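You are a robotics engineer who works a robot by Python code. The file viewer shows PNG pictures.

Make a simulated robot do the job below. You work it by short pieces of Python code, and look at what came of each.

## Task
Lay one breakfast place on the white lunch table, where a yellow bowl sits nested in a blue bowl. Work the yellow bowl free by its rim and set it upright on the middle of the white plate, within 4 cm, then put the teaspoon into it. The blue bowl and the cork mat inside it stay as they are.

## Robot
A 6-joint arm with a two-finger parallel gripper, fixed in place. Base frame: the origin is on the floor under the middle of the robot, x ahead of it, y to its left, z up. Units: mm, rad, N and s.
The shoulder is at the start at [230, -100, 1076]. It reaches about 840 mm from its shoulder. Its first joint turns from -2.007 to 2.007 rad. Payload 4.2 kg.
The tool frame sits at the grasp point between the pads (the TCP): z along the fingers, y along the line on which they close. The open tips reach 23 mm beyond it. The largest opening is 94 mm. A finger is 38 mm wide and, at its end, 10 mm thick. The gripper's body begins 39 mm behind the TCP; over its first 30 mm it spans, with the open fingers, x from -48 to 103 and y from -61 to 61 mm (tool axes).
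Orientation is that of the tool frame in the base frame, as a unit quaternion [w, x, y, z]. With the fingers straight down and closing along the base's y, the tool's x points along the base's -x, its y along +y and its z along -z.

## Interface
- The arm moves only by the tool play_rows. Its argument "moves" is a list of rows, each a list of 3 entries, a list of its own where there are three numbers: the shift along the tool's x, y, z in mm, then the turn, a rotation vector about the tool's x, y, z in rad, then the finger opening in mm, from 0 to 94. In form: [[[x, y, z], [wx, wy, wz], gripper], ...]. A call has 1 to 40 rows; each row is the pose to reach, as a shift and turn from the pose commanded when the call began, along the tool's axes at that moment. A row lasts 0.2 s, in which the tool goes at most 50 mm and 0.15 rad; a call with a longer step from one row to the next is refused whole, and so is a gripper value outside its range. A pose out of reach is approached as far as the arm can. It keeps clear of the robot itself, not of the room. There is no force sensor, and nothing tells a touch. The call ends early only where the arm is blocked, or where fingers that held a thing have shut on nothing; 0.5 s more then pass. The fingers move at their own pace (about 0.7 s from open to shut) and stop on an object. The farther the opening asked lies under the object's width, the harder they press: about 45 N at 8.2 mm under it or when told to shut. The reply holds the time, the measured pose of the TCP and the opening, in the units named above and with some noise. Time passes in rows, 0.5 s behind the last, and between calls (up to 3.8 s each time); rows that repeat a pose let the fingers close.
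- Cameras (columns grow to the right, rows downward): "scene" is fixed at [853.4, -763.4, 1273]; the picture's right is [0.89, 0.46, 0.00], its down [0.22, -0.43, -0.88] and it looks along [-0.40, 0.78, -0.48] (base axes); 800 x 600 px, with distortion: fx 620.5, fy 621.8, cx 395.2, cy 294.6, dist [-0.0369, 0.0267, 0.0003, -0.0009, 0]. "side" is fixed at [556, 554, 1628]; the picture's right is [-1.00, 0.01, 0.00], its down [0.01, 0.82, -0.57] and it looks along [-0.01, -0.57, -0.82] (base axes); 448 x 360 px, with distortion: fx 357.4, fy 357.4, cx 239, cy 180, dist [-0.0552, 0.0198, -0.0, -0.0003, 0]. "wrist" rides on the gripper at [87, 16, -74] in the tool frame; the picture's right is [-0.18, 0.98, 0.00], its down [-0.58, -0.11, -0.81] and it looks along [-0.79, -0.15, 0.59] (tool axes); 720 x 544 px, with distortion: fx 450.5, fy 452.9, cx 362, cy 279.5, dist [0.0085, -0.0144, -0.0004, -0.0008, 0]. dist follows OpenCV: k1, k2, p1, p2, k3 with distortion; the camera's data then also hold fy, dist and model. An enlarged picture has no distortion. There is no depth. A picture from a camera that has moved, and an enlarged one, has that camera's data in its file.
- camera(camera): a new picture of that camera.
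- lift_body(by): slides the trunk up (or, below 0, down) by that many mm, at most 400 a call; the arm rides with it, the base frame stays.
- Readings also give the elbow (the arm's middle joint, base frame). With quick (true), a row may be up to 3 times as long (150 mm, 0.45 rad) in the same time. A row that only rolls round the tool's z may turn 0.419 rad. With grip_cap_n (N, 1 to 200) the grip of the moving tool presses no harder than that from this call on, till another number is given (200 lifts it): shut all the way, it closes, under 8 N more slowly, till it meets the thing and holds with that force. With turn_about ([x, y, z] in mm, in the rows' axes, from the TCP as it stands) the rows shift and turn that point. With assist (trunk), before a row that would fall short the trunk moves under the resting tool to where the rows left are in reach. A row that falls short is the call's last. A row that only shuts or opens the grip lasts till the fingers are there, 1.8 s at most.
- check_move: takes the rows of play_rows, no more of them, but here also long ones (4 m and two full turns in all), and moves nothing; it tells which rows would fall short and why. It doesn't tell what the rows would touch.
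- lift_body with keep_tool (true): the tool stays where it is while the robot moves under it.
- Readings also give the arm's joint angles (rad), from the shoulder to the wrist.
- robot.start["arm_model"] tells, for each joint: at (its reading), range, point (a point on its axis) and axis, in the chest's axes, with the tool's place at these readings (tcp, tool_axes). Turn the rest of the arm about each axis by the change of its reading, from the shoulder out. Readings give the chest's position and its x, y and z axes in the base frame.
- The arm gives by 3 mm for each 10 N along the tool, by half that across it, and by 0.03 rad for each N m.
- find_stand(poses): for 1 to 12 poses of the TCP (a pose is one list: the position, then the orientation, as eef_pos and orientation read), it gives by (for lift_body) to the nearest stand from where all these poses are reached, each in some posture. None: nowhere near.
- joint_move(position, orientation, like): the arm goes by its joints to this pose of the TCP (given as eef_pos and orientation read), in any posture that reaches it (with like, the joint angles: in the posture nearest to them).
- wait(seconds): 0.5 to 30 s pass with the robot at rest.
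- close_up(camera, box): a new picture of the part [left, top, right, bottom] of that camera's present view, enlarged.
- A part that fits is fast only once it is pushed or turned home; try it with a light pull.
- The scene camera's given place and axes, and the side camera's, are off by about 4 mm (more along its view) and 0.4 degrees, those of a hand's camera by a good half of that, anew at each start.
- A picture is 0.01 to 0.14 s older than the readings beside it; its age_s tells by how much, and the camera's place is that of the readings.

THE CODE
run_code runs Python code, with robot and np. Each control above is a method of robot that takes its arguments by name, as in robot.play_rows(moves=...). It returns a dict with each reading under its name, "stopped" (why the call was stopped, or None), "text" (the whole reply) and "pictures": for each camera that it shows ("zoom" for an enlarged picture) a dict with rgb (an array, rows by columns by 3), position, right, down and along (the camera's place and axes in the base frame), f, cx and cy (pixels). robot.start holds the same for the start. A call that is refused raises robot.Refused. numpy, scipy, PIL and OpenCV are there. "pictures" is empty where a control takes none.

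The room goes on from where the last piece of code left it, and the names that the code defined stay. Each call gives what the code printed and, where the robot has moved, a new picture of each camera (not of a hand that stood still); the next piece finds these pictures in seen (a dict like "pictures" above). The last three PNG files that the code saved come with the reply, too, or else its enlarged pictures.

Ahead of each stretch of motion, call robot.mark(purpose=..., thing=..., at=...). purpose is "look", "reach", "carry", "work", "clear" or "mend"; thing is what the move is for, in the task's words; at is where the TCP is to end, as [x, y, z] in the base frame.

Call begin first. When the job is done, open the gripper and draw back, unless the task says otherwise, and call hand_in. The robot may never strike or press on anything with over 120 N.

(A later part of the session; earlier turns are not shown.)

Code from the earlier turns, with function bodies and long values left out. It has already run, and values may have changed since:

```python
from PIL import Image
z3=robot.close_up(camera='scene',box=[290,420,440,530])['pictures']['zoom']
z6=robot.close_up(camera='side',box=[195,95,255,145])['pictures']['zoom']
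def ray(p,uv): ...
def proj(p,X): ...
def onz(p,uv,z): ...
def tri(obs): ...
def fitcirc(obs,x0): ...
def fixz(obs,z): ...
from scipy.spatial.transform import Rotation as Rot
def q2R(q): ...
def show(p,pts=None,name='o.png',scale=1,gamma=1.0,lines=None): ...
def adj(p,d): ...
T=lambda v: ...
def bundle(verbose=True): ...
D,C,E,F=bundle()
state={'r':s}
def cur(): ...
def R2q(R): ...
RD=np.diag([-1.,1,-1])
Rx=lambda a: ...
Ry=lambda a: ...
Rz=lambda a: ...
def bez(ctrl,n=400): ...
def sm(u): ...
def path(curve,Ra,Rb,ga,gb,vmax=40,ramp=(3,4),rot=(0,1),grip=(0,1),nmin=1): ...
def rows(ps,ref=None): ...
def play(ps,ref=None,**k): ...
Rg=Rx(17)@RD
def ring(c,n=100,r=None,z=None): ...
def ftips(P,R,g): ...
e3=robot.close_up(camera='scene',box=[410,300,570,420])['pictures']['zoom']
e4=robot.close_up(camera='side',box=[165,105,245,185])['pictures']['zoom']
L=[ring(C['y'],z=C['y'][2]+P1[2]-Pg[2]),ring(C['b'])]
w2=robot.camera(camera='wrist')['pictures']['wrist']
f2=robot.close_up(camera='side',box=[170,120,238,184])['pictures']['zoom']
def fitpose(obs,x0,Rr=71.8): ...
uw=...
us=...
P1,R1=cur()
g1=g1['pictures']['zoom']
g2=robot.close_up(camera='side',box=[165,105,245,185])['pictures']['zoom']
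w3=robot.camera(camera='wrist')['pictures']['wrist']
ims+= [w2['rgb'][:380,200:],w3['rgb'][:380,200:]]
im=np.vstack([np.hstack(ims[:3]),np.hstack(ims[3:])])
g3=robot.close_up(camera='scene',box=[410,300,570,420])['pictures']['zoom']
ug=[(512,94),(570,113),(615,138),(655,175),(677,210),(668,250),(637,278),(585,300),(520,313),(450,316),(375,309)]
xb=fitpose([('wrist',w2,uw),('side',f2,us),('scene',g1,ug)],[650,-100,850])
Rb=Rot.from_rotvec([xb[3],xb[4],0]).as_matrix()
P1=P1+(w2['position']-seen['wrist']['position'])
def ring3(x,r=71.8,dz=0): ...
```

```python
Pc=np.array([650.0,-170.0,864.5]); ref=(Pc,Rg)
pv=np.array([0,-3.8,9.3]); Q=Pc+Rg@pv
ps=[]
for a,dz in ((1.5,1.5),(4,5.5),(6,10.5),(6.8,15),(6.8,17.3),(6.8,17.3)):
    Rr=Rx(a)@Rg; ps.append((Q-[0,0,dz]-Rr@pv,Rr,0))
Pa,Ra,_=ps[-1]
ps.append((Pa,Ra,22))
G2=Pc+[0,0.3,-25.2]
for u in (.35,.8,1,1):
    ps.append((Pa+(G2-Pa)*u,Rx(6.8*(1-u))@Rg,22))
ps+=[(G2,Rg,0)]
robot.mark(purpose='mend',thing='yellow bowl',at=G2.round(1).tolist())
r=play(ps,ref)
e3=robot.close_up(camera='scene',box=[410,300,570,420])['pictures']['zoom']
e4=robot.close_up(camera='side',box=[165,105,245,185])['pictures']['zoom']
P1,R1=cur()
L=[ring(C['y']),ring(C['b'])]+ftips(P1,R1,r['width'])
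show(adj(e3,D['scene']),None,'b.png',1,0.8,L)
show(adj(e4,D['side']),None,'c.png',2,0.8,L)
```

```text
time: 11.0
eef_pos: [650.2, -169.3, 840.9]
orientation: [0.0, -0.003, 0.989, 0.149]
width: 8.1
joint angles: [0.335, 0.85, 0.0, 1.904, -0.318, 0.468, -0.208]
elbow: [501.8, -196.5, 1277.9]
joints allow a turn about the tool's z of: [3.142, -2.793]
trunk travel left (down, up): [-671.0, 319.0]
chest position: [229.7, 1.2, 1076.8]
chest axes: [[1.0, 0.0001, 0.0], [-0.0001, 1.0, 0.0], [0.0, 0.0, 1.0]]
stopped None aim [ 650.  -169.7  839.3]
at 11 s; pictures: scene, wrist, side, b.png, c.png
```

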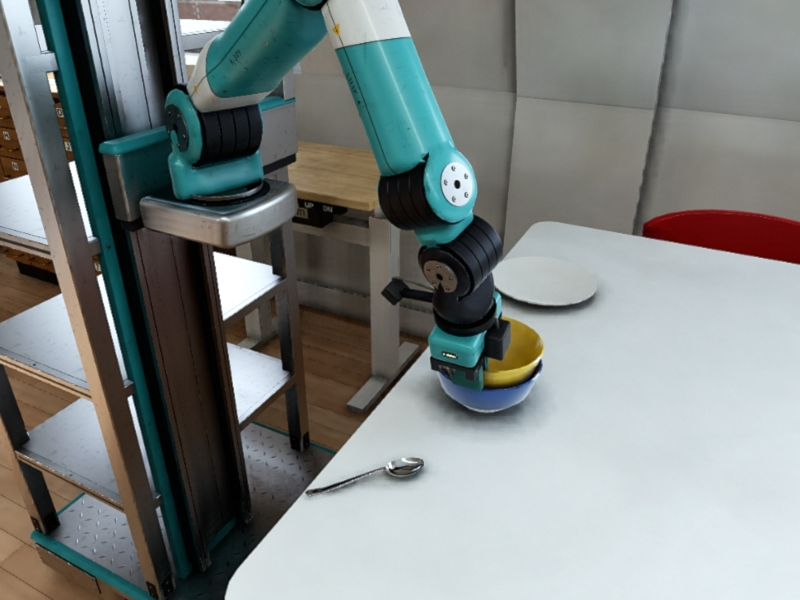

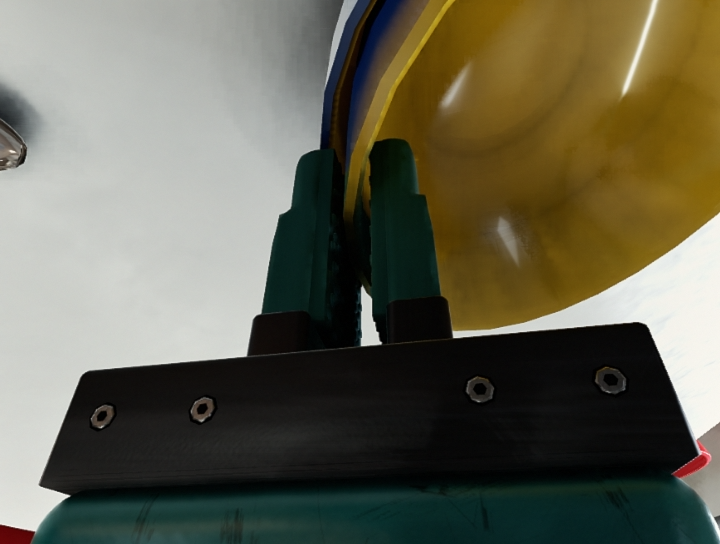

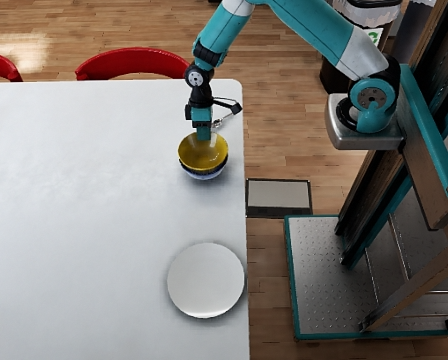

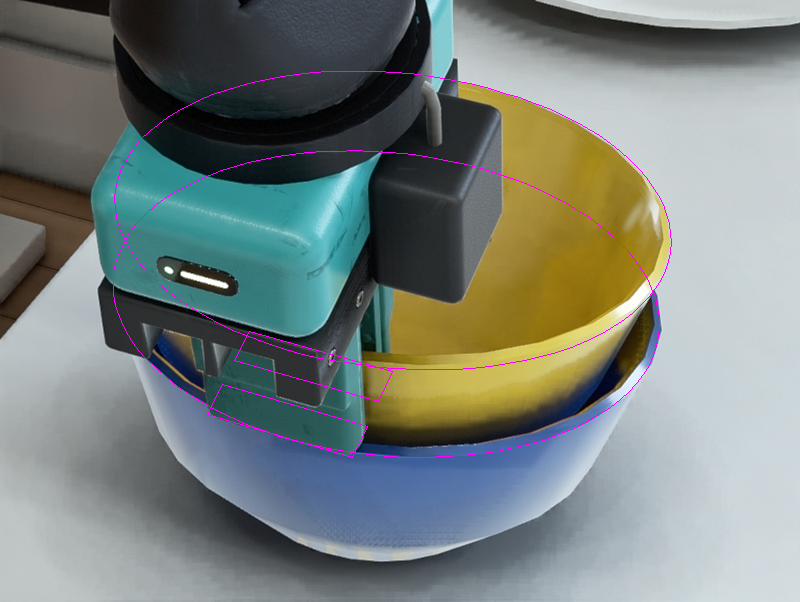

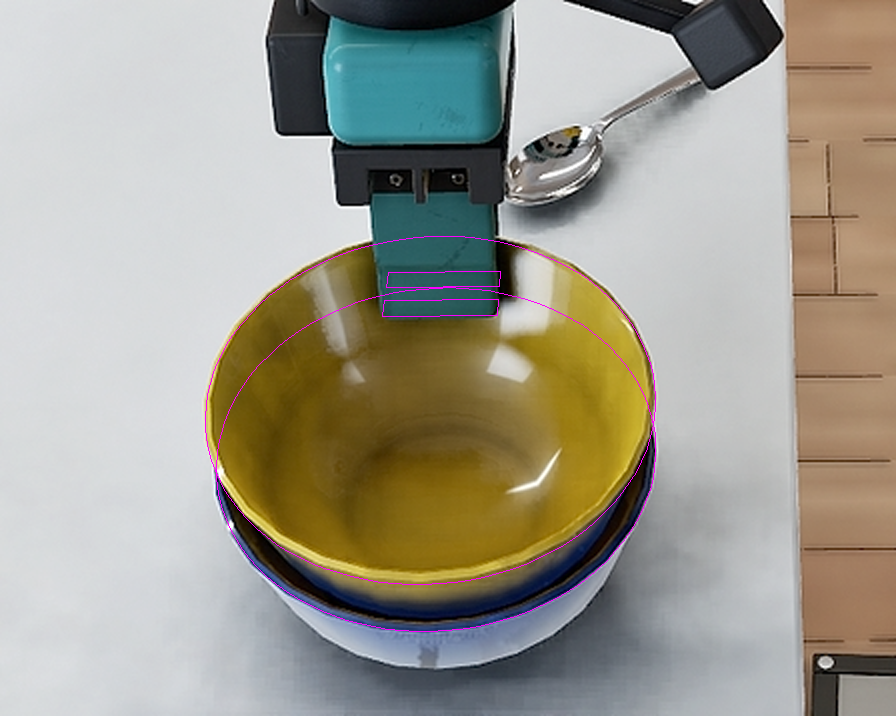

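```python
Pg,Rgm=cur()
robot.mark(purpose='work',thing='yellow bowl',at=(G2+[0,0,32]).round(1).tolist())
ps=[(G2+[0,0,d],Rg,0) for d in (2,5,10,16,23,29,32)]
r=play(ps,state['cmd'])
e3=robot.close_up(camera='scene',box=[410,290,570,410])['pictures']['zoom']
e4=robot.close_up(camera='side',box=[165,105,245,185])['pictures']['zoom']
P1,R1=cur()
L=[ring(C['y'],z=C['y'][2]+P1[2]-Pg[2]),ring(C['b'])]
show(adj(e3,D['scene']),None,'b.png',1,0.8,L)
show(adj(e4,D['side']),None,'c.png',2,0.8,L)
```

```text
time: 12.8
eef_pos: [650.5, -170.3, 871.8]
orientation: [0.001, -0.002, 0.989, 0.145]
width: 7.9
joint angles: [0.335, 0.773, 0.0, 1.918, -0.319, 0.527, -0.188]
elbow: [484.5, -187.3, 1298.6]
joints allow a turn about the tool's z of: [3.142, -2.793]
trunk travel left (down, up): [-671.0, 319.0]
chest position: [229.9, 1.1, 1076.7]
chest axes: [[1.0, 0.0, -0.0002], [0.0, 1.0, 0.0001], [0.0002, -0.0001, 1.0]]
stopped None aim [ 650.  -169.7  871.3]
at 13 s; pictures: scene, wrist, side, b.png, c.png
```

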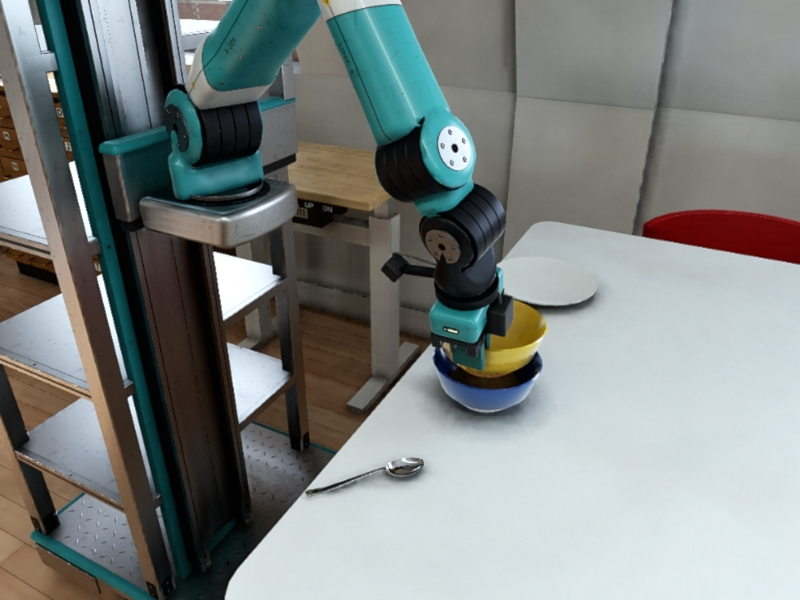

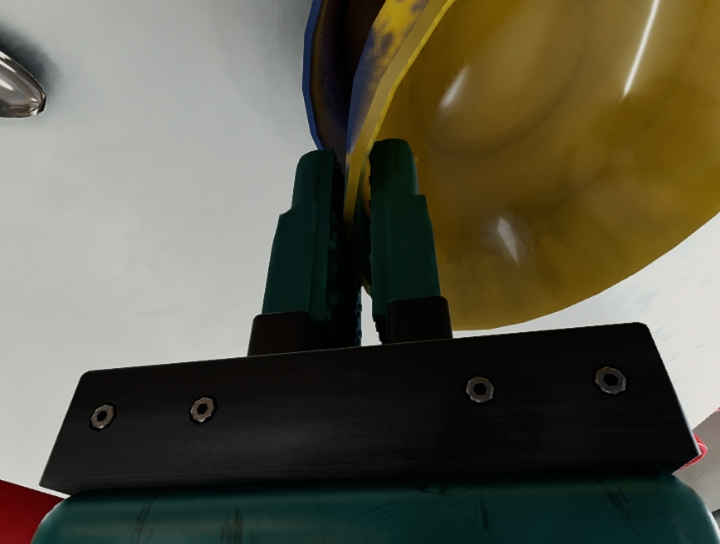

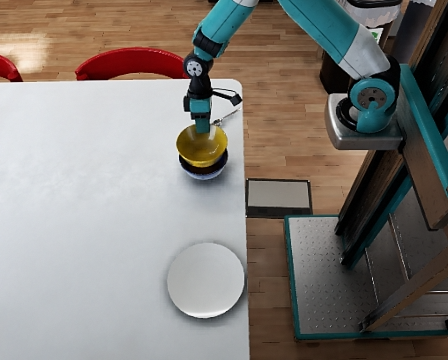

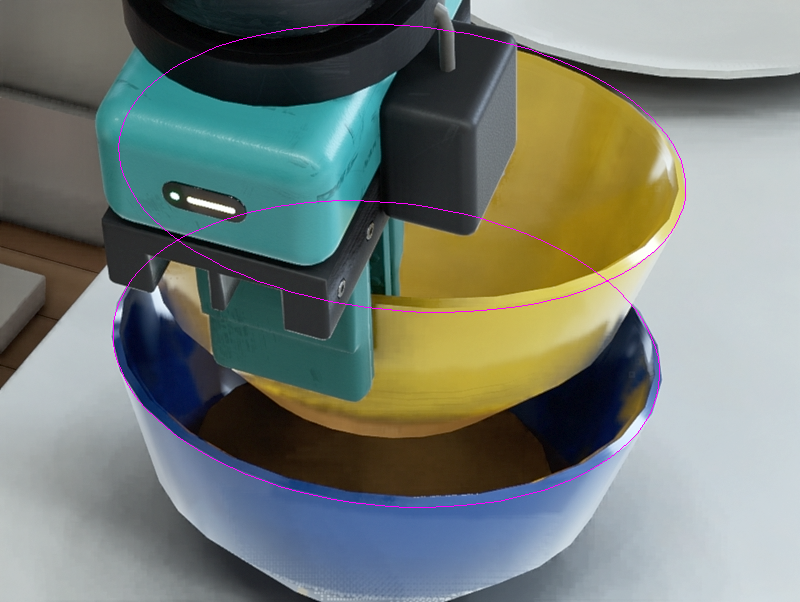

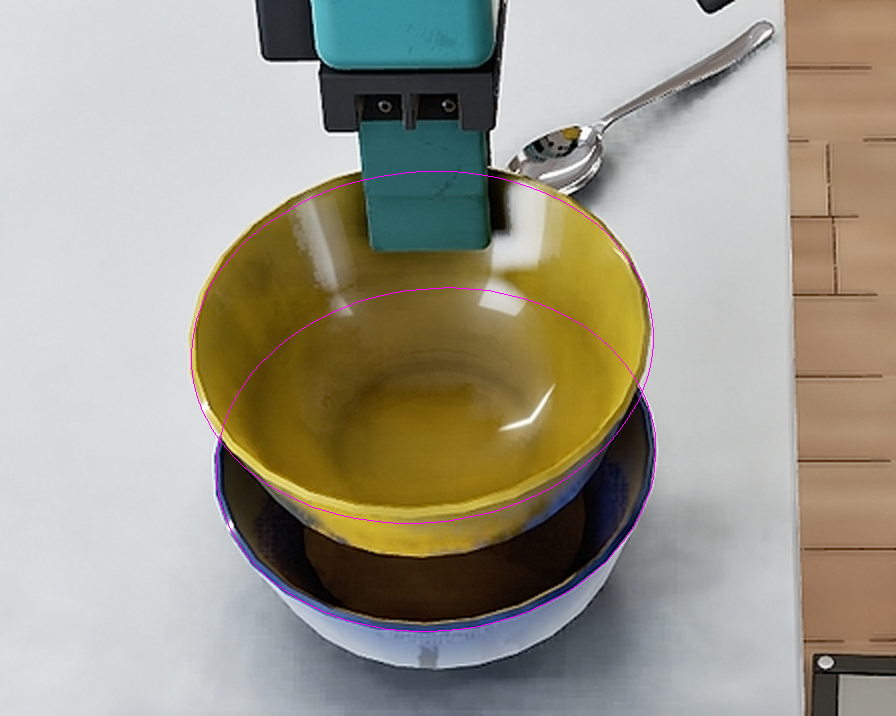

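```python
Pa=state['cmd'][0]
Pl=np.array([C['p'][0],C['p'][1]-69.2,836.])
cv_=bez([Pa,Pa+[0,0,60],Pa+[-3,40,55],Pl+[3,-60,75],Pl+[0,0,60],Pl])
ps=path(cv_,Rg,Rg,0,0,vmax=32,ramp=(4,5))
for p in ps: print(p[0].round(0),end=' ')
robot.mark(purpose='carry',thing='yellow bowl',at=[round(Pl[0],1),round(Pl[1],1),822])
r=play(ps,state['cmd'])
e5=robot.close_up(camera='scene',box=[475,215,615,320])['pictures']['zoom']
e6=robot.close_up(camera='side',box=[155,225,260,325])['pictures']['zoom']
```

```text
[ 650. -170.  875.] [ 650. -168.  886.] [ 649. -158.  902.] [ 648. -134.  912.] [ 646. -104.  916.] [645. -74. 917.] [643. -44. 916.] [642. -13. 914.] [640.  17. 911.] [639.  47. 908.] [638.  77. 903.] [636. 106. 897.] [635. 135. 888.] [634. 160. 876.] [633. 175. 862.] [633. 181. 848.] [633. 182. 839.] [633. 182. 836.] time: 16.7
eef_pos: [632.9, 181.3, 835.9]
orientation: [0.0, 0.0, 0.989, 0.147]
width: 7.9
joint angles: [-0.473, 0.899, 0.0, 1.791, -0.276, 0.304, 0.576]
elbow: [492.1, 35.9, 1267.7]
joints allow a turn about the tool's z of: [2.443, -3.491]
trunk travel left (down, up): [-671.0, 319.0]
chest position: [229.8, 1.2, 1076.7]
chest axes: [[1.0, 0.0, -0.0001], [0.0, 1.0, 0.0], [0.0001, 0.0, 1.0]]
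stopped None aim [632.6 181.9 836. ]
at 17 s; pictures: scene, wrist, side, 054_zoom.png, 055_zoom.png
```

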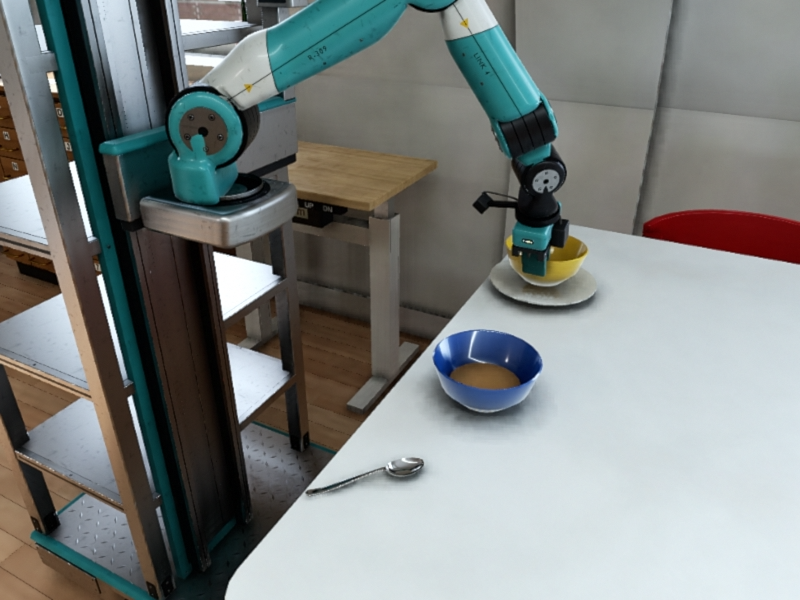

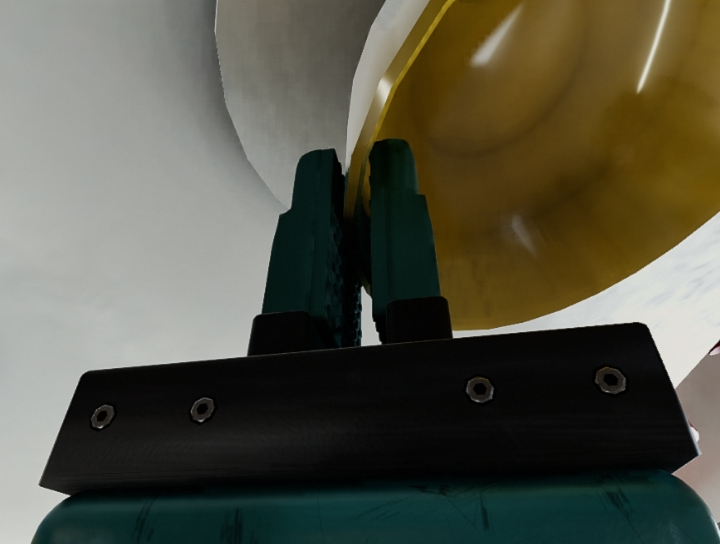

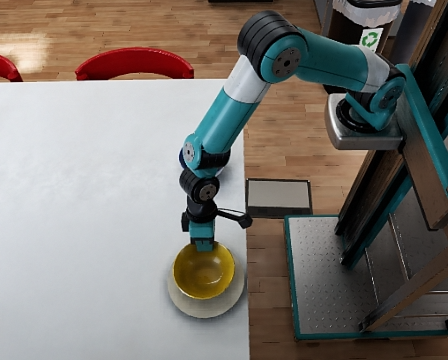

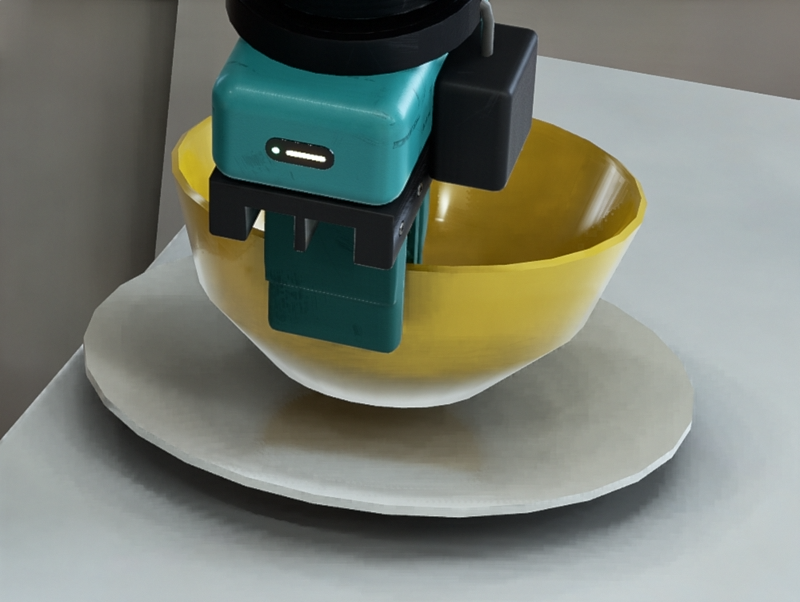

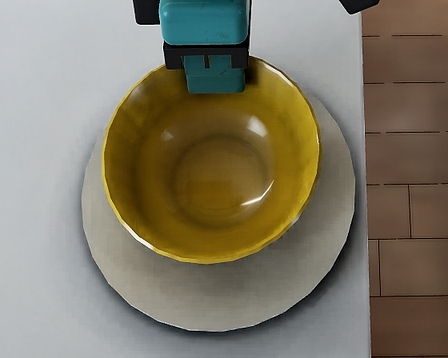

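```python
u5=[(172,158),(183,135),(210,116),(535,119),(580,137),(620,164),(640,185),(647,205),(638,228),(605,250),(550,267),(480,273),(410,271),(205,205),(180,183)]
u6=[(103,160),(108,125),(128,92),(160,67),(255,57),(290,78),(311,108),(321,150),(314,195),(292,228),(255,255),(210,264),(165,256),(130,232),(110,198)]
xb=fitpose([('scene',e5,u5),('side',e6,u6)],[633,251,832])
q=adj(e5,D['scene'])
for z in range(774,762,-2):
    print(z,np.linalg.norm(onz(q,[(310,389),(350,403),(400,408),(440,406),(468,399)],z)[:,:2]-xb[:2],axis=1).round(1))
Pa=state['cmd'][0]
ps=[(Pa+[0,0,-d],Rg,0) for d in (3,7,10.5,13,14.5)]
r=play(ps,state['cmd'])
e5=robot.close_up(camera='scene',box=[475,215,615,320])['pictures']['zoom']
```

```text
c [632.4 249.7 833.2] tilt deg [-1.1  0.4] rms 0.55
774 [40.6 42.1 41.3 40.7 39.6]
772 [37.3 38.2 37.4 37.2 36.8]
770 [34.1 34.4 33.5 33.9 34.3]
768 [31.1 30.5 29.6 30.7 32.1]
766 [28.3 26.7 25.7 27.7 30.2]
764 [25.8 22.9 21.9 25.  28.9]
time: 17.8
eef_pos: [632.7, 181.6, 830.2]
orientation: [0.001, -0.002, 0.987, 0.16]
width: 7.9
joint angles: [-0.461, 0.915, 0.0, 1.791, -0.298, 0.279, 0.564]
elbow: [499.3, 35.5, 1259.7]
joints allow a turn about the tool's z of: [2.443, -3.491]
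trunk travel left (down, up): [-671.0, 319.0]
chest position: [229.2, -0.5, 1076.3]
chest axes: [[1.0, -0.0001, 0.0006], [0.0001, 1.0, 0.0003], [-0.0006, -0.0003, 1.0]]
stopped None aim [632.6 181.9 821.5]
at 18 s; pictures: scene, wrist, side, 058_zoom.png
```

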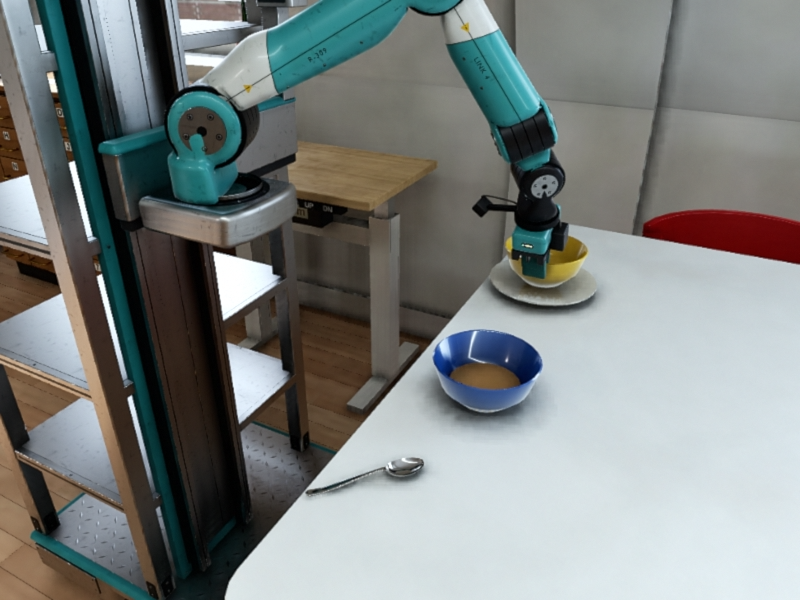

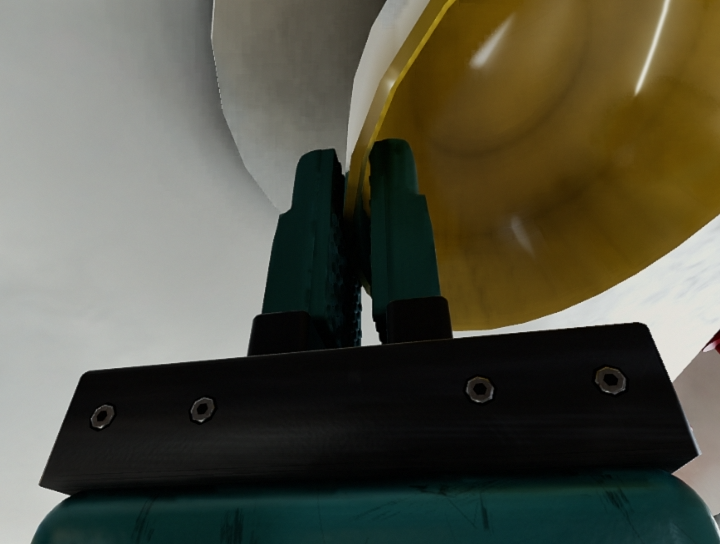

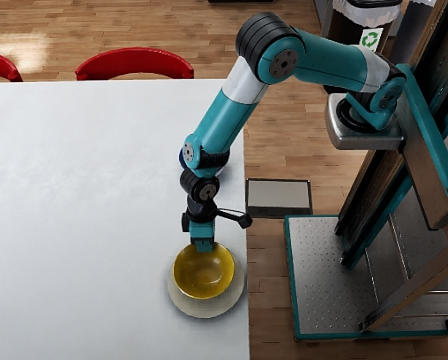

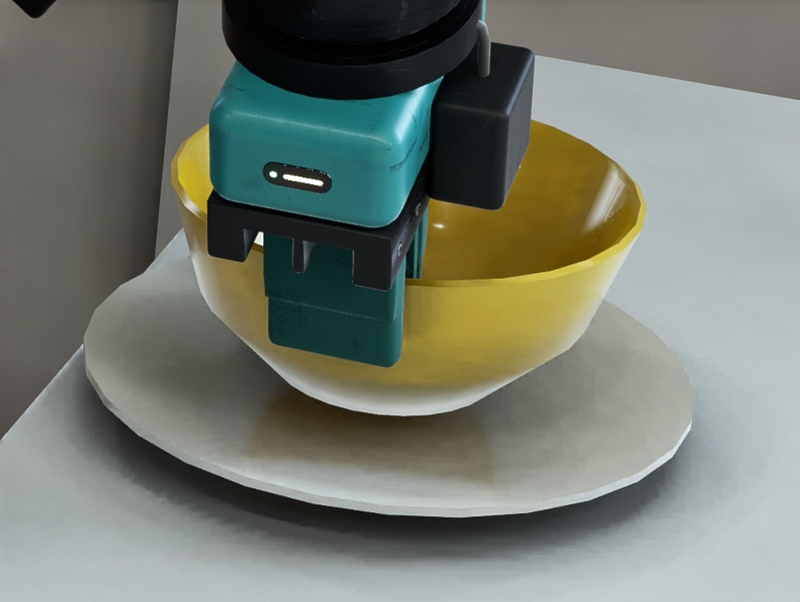

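```python
Pa=state['cmd'][0]
Pr=Pa+[0,0,10.5]
Pe=Pr-45*Rg[:,2]
ps=[(Pa+[0,0,6],Rg,0),(Pr,Rg,0),(Pr,Rg,0),(Pr,Rg,28)]+[(Pr-d*Rg[:,2],Rg,28) for d in (5,17,33,45)]
robot.mark(purpose='clear',thing='yellow bowl',at=Pe.round(1).tolist())
r=play(ps,state['cmd'])
e5=robot.close_up(camera='scene',box=[475,215,615,320])['pictures']['zoom']
e6=robot.close_up(camera='side',box=[155,225,260,325])['pictures']['zoom']
e7=robot.close_up(camera='scene',box=[300,430,432,520])['pictures']['zoom']
ax=F['tip']-F['end'];ax[2]=0;ax/=np.linalg.norm(ax);nn=np.array([-ax[1],ax[0],0]);print(np.degrees(np.arctan2(ax[1],ax[0])))
q=adj(z3,D['scene']); rs=ray(q,[(84,398),(100,393),(150,383),(200,369),(250,350),(300,330),(350,312),(400,294),(450,276),(490,264),(508,263),(712,226)])
X=q['position']+rs*(((F['end']-q['position'])@nn)/(rs@nn))[:,None]
print(np.c_[(X-F['end'])@ax,X[:,2]].round(1))
```

```text
time: 20.0
eef_pos: [633.1, 167.7, 875.3]
orientation: [-0.001, 0.001, 0.989, 0.147]
width: 27.6
joint angles: [-0.447, 0.798, 0.0, 1.836, -0.286, 0.365, 0.569]
elbow: [480.6, 18.5, 1291.0]
joints allow a turn about the tool's z of: [2.443, -3.491]
trunk travel left (down, up): [-671.0, 319.0]
chest position: [230.5, 0.5, 1077.0]
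chest axes: [[1.0, 0.0, -0.0001], [0.0, 1.0, 0.0], [0.0001, 0.0, 1.0]]
stopped None aim [632.6 168.7 875. ]
44.33100050579316
[[ -0.1 750.8]
 [  3.3 751.2]
 [ 13.8 750.9]
 [ 24.6 751.8]
 [ 35.4 754. ]
 [ 46.3 756.6]
 [ 57.3 758.6]
 [ 68.3 760.6]
 [ 79.4 762.6]
 [ 88.3 763.5]
 [ 92.3 762.7]
 [138.8 760.5]]
at 20 s; pictures: scene, wrist, side, 061_zoom.png, 062_zoom.png, 063_zoom.png
```

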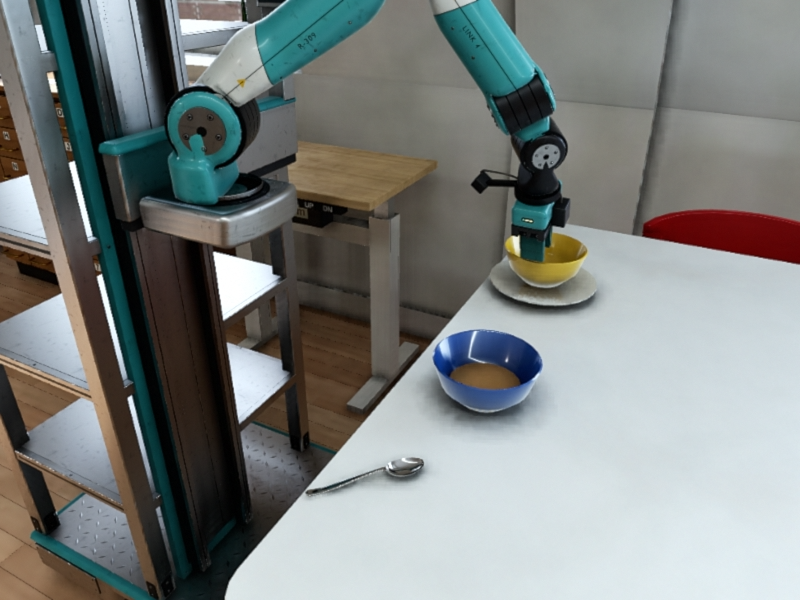

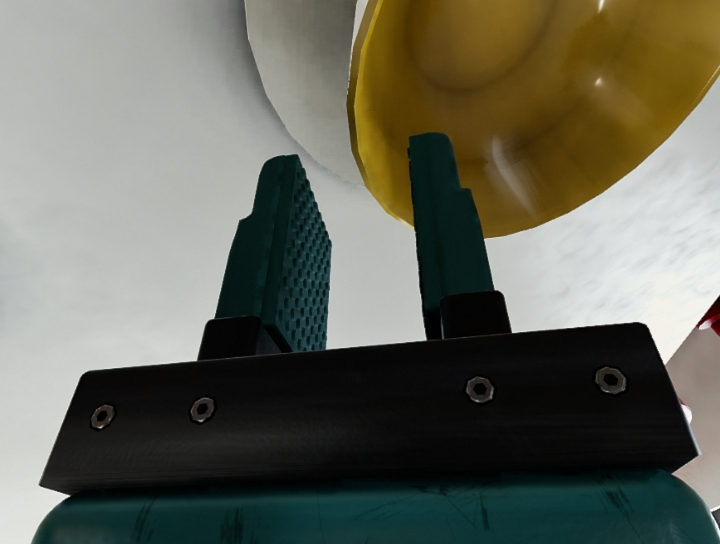

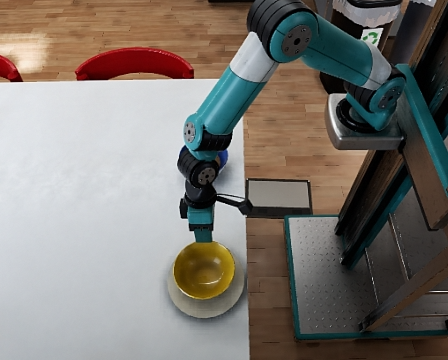

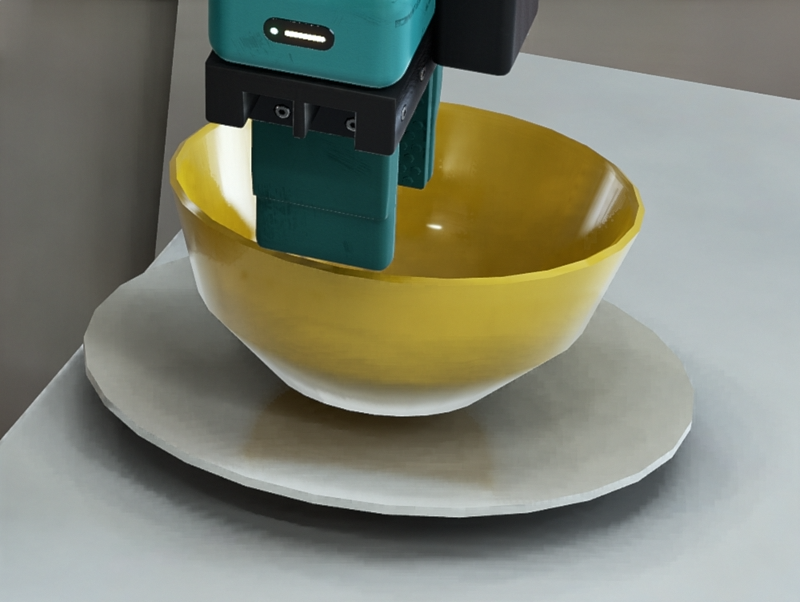

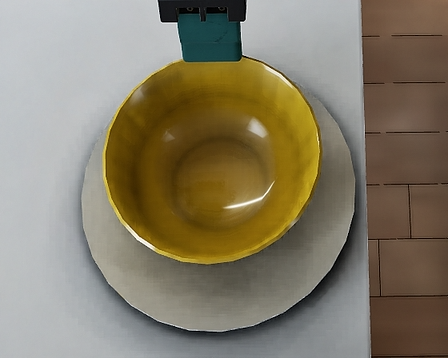

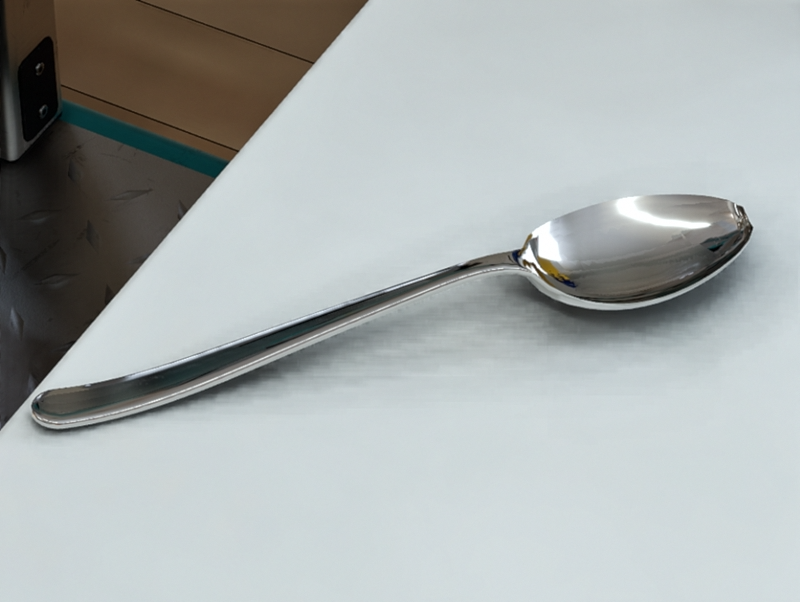

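```python
u5=[(169,167),(181,144),(208,123),(445,102),(500,111),(560,131),(610,160),(636,187),(644,210),(636,236),(603,260),(550,277),(470,286),(400,283),(300,265),(240,243),(200,216),(177,192)]
u6=[(103,163),(109,127),(129,95),(162,69),(255,59),(290,80),(311,110),(321,150),(314,196),(292,229),(255,255),(210,264),(165,257),(130,233),(110,198)]
xb=fitpose([('scene',e5,u5),('side',e6,u6)],[633,251,832])
Rs=Rz(44.3)@RD
S=F['end']+66*ax; S[2]=774.5
Sp=S+[0,0,32]
Pa=state['cmd'][0]
ps=path(bez([Pa,Pa+[0,-30,45],Pa+[-15,-220,50],Sp+[3,30,140],Sp+[0,0,80],Sp]),Rg,Rs,28,28,vmax=45,rot=(0.08,0.85))
for p in ps: print(p[0].round(0),end=' ')
t=robot.check_move(moves=rows(ps,state['cmd']))['text']; print(t)
if t.startswith('every row'):
    robot.mark(purpose='reach',thing='teaspoon',at=S.round(1).tolist())
    r=play(ps,state['cmd'])
    e7=robot.close_up(camera='scene',box=[295,395,440,510])['pictures']['zoom']
    e8=robot.close_up(camera='side',box=[190,80,262,140])['pictures']['zoom']
```

```text
c [632.2 249.7 830.5] tilt deg [0.4 0.1] rms 0.48
[633. 164. 881.] [631. 145. 892.] [629. 110. 902.] [625.  66. 910.] [621.  22. 916.] [617. -21. 919.] [612. -65. 921.] [ 607. -110.  921.] [ 602. -153.  919.] [ 597. -197.  913.] [ 592. -240.  903.] [ 587. -279.  884.] [ 584. -304.  855.] [ 583. -312.  829.] [ 583. -313.  812.] [ 583. -313.  806.] every row is in reach
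time: 23.4
eef_pos: [583.5, -313.2, 805.4]
orientation: [0.001, -0.376, 0.926, 0.0]
width: 27.6
joint angles: [0.545, 0.878, 0.0, 1.988, -0.002, 0.272, -1.316]
elbow: [478.2, -252.5, 1271.1]
joints allow a turn about the tool's z of: [4.189, -1.571]
trunk travel left (down, up): [-671.0, 319.0]
chest position: [230.5, 0.4, 1077.0]
chest axes: [[1.0, -0.0001, -0.0002], [0.0001, 1.0, 0.0001], [0.0002, -0.0001, 1.0]]
stopped None aim [ 582.9 -313.1  806.5]
at 23 s; pictures: scene, wrist, side, 067_zoom.png, 068_zoom.png
```

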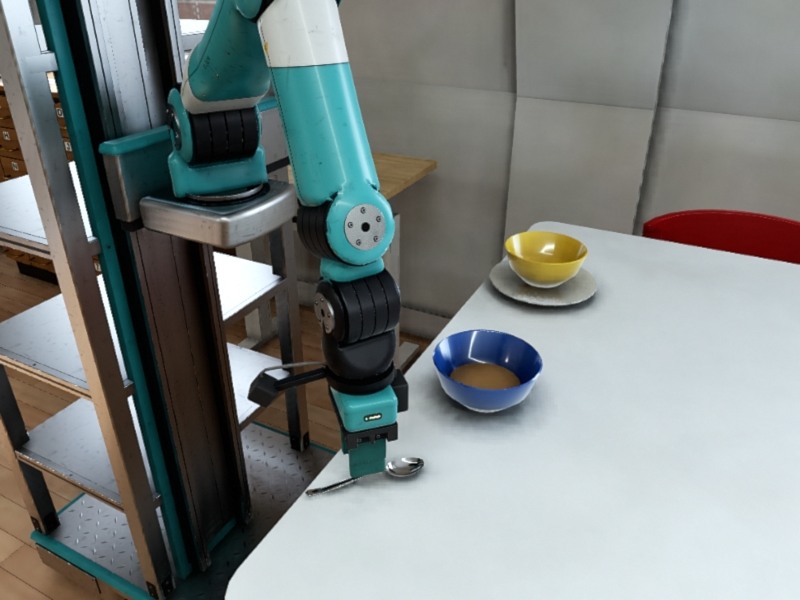

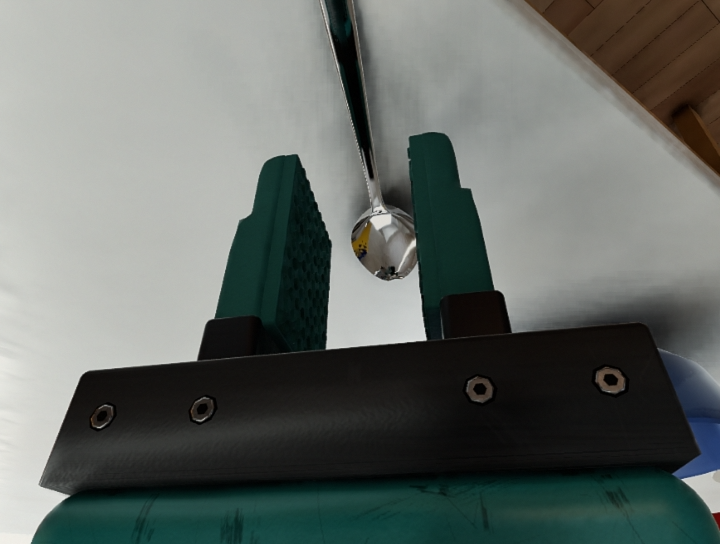

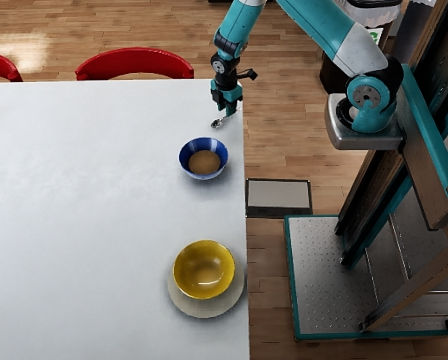

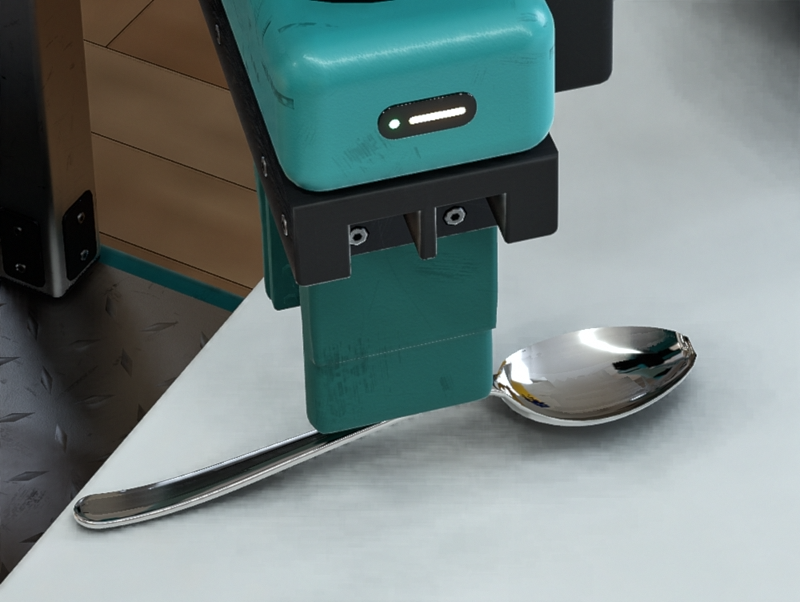

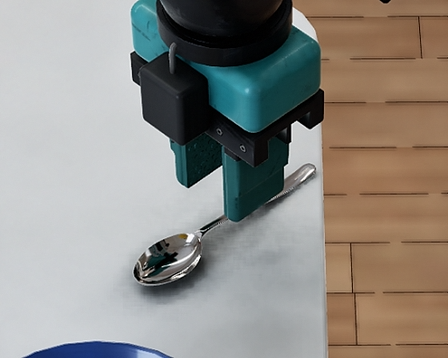

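```python
w4=robot.camera(camera='wrist')['pictures']['wrist']; print(w4['position'],seen['wrist']['position'])
P1,R1=cur()
qw=adj(w4,D['wrist'])
print('neck',tri([(qw,(379,208)),(adj(z3,D['scene']),(508,263)),(adj(z6,D['side']),(202,172))]))
print('tip',tri([(qw,(389,279)),(adj(z3,D['scene']),(712,226)),(adj(z6,D['side']),(127,227))]))
for zt in (745,748,751): print(onz(qw,[(524,0),(719,177)],zt).round(1))
print(((onz(qw,[(358,100)],757)-P1)@R1).round(1),((onz(qw,[(377,197)],763)-P1)@R1).round(1))
L=ftips(P1,R1,27.8)
show(qw,X,'a.png',1.5,0.7,L)
show(adj(e7,D['scene']),X,'b.png',1,0.7,L)
show(adj(e8,D['side']),X,'c.png',2,0.7,L)
```

```text
[ 508.8 -361.7  879.4] [ 508.8 -361.7  879.4]
neck (array([ 601.24859759, -294.33025574,  762.4611368 ]), [0.1667683546330135, 0.3157643321665883, 0.27121422081923524])
tip (array([ 635.54339659, -262.94437522,  760.45601868]), [1.0702649704221432, 0.7158358852141656, 0.7656207326132266])
[[ 528.2 -296.5  745. ]
 [ 528.2 -183.9  745. ]]
[[ 527.8 -298.   748. ]
 [ 527.8 -187.9  748. ]]
[[ 527.3 -299.5  751. ]
 [ 527.3 -191.9  751. ]]
[[14.2  1.3 48.4]] [[-19.9   1.6  42.4]]
at 23 s; pictures: a.png, b.png, c.png
```

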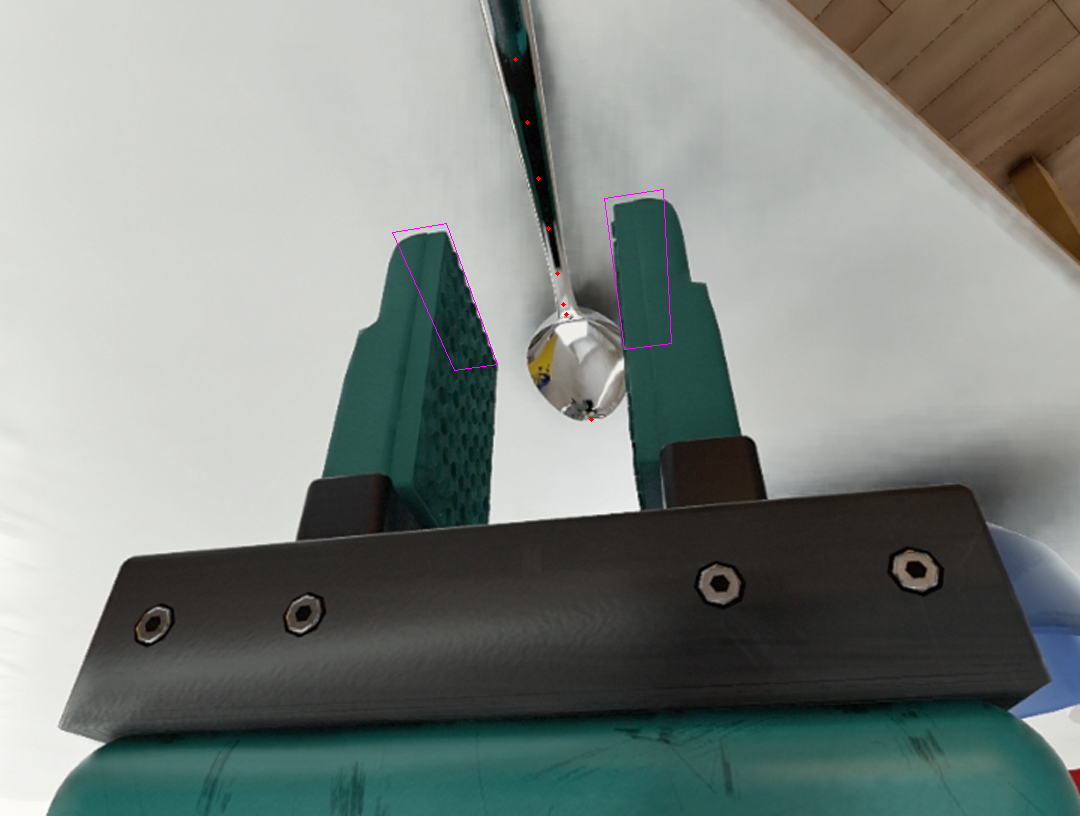

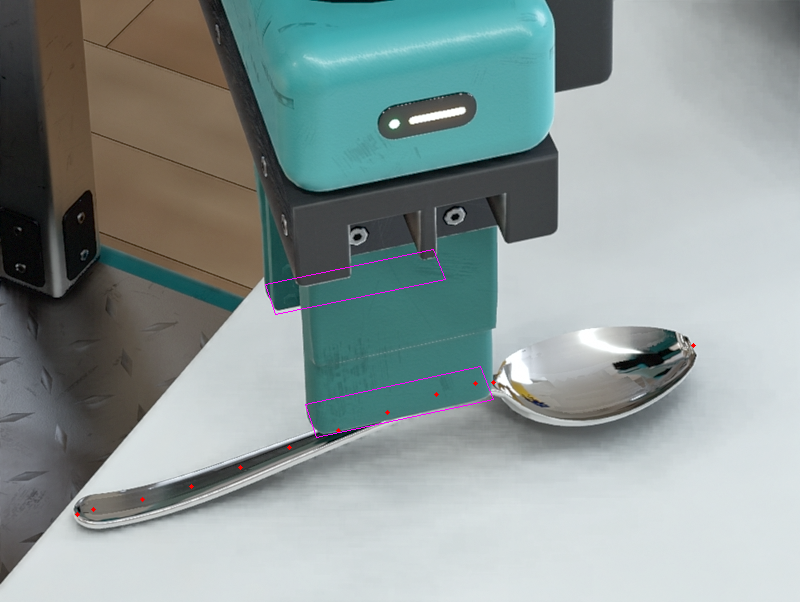

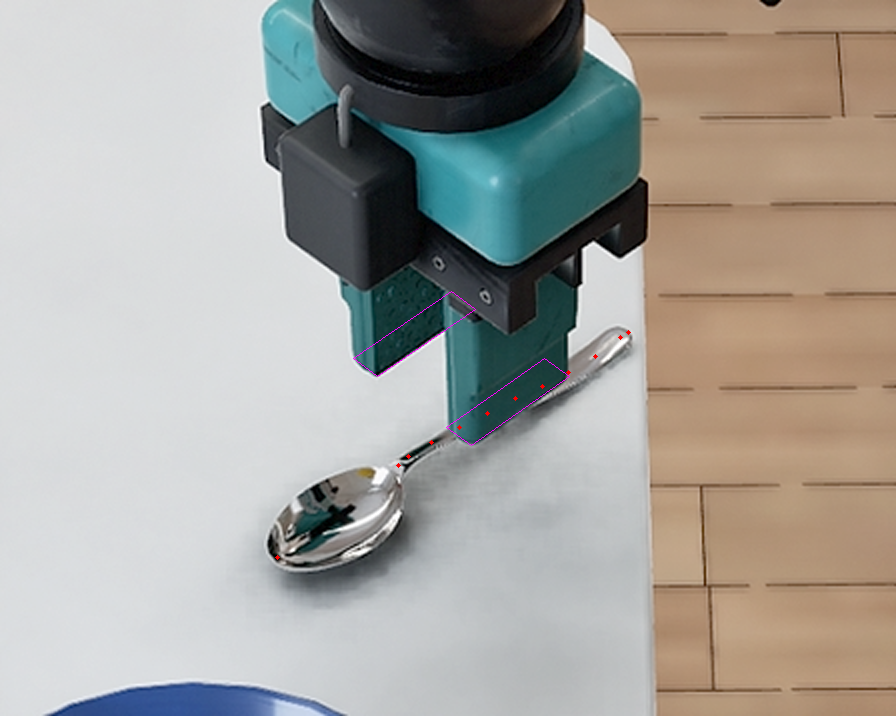

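```python
S2=Sp+Rs@np.array([0,0.7,31.5])
ps=[(Sp+(S2-Sp)*u,Rs,g) for u,g in ((.15,28),(.45,24),(.75,20),(.93,20),(1,20))]+[(S2,Rs,0)]*2
r=play(ps,state['cmd'])
Ps0,_=cur()
if 2.5<r['width']<10:
    robot.mark(purpose='carry',thing='teaspoon',at=[617,235,822])
    ps=[(S2+[0,0,d],Rs,0) for d in (3,10,20,28)]
    r=play(ps,state['cmd'])
e7=robot.close_up(camera='scene',box=[290,395,440,510])['pictures']['zoom']
P1,R1=cur()
show(adj(e7,D['scene']),X+(P1-Ps0),'b.png',1,0.7,ftips(P1,R1,r['width']))
```

```text
time: 25.3
eef_pos: [581.8, -311.3, 774.2]
orientation: [0.001, -0.376, 0.926, 0.0]
width: 5.4
joint angles: [0.545, 0.963, 0.0, 1.958, -0.003, 0.216, -1.316]
elbow: [492.0, -261.2, 1243.6]
joints allow a turn about the tool's z of: [4.189, -1.571]
trunk travel left (down, up): [-671.0, 319.0]
chest position: [230.5, 0.4, 1077.0]
chest axes: [[1.0, 0.0, 0.0], [0.0, 1.0, 0.0001], [0.0, -0.0001, 1.0]]
stopped None aim [ 582.4 -312.6  775. ]
time: 26.5
eef_pos: [582.3, -310.9, 801.7]
orientation: [0.001, -0.376, 0.926, -0.001]
width: 5.4
joint angles: [0.543, 0.885, 0.0, 1.991, -0.002, 0.264, -1.314]
elbow: [481.9, -250.8, 1270.2]
joints allow a turn about the tool's z of: [4.189, -1.571]
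trunk travel left (down, up): [-671.0, 319.0]
chest position: [230.5, 0.4, 1077.0]
chest axes: [[1.0, 0.0, -0.0001], [0.0, 1.0, 0.0001], [0.0001, -0.0001, 1.0]]
stopped None aim [ 582.4 -312.6  803. ]
at 27 s; pictures: scene, wrist, side, b.png
```

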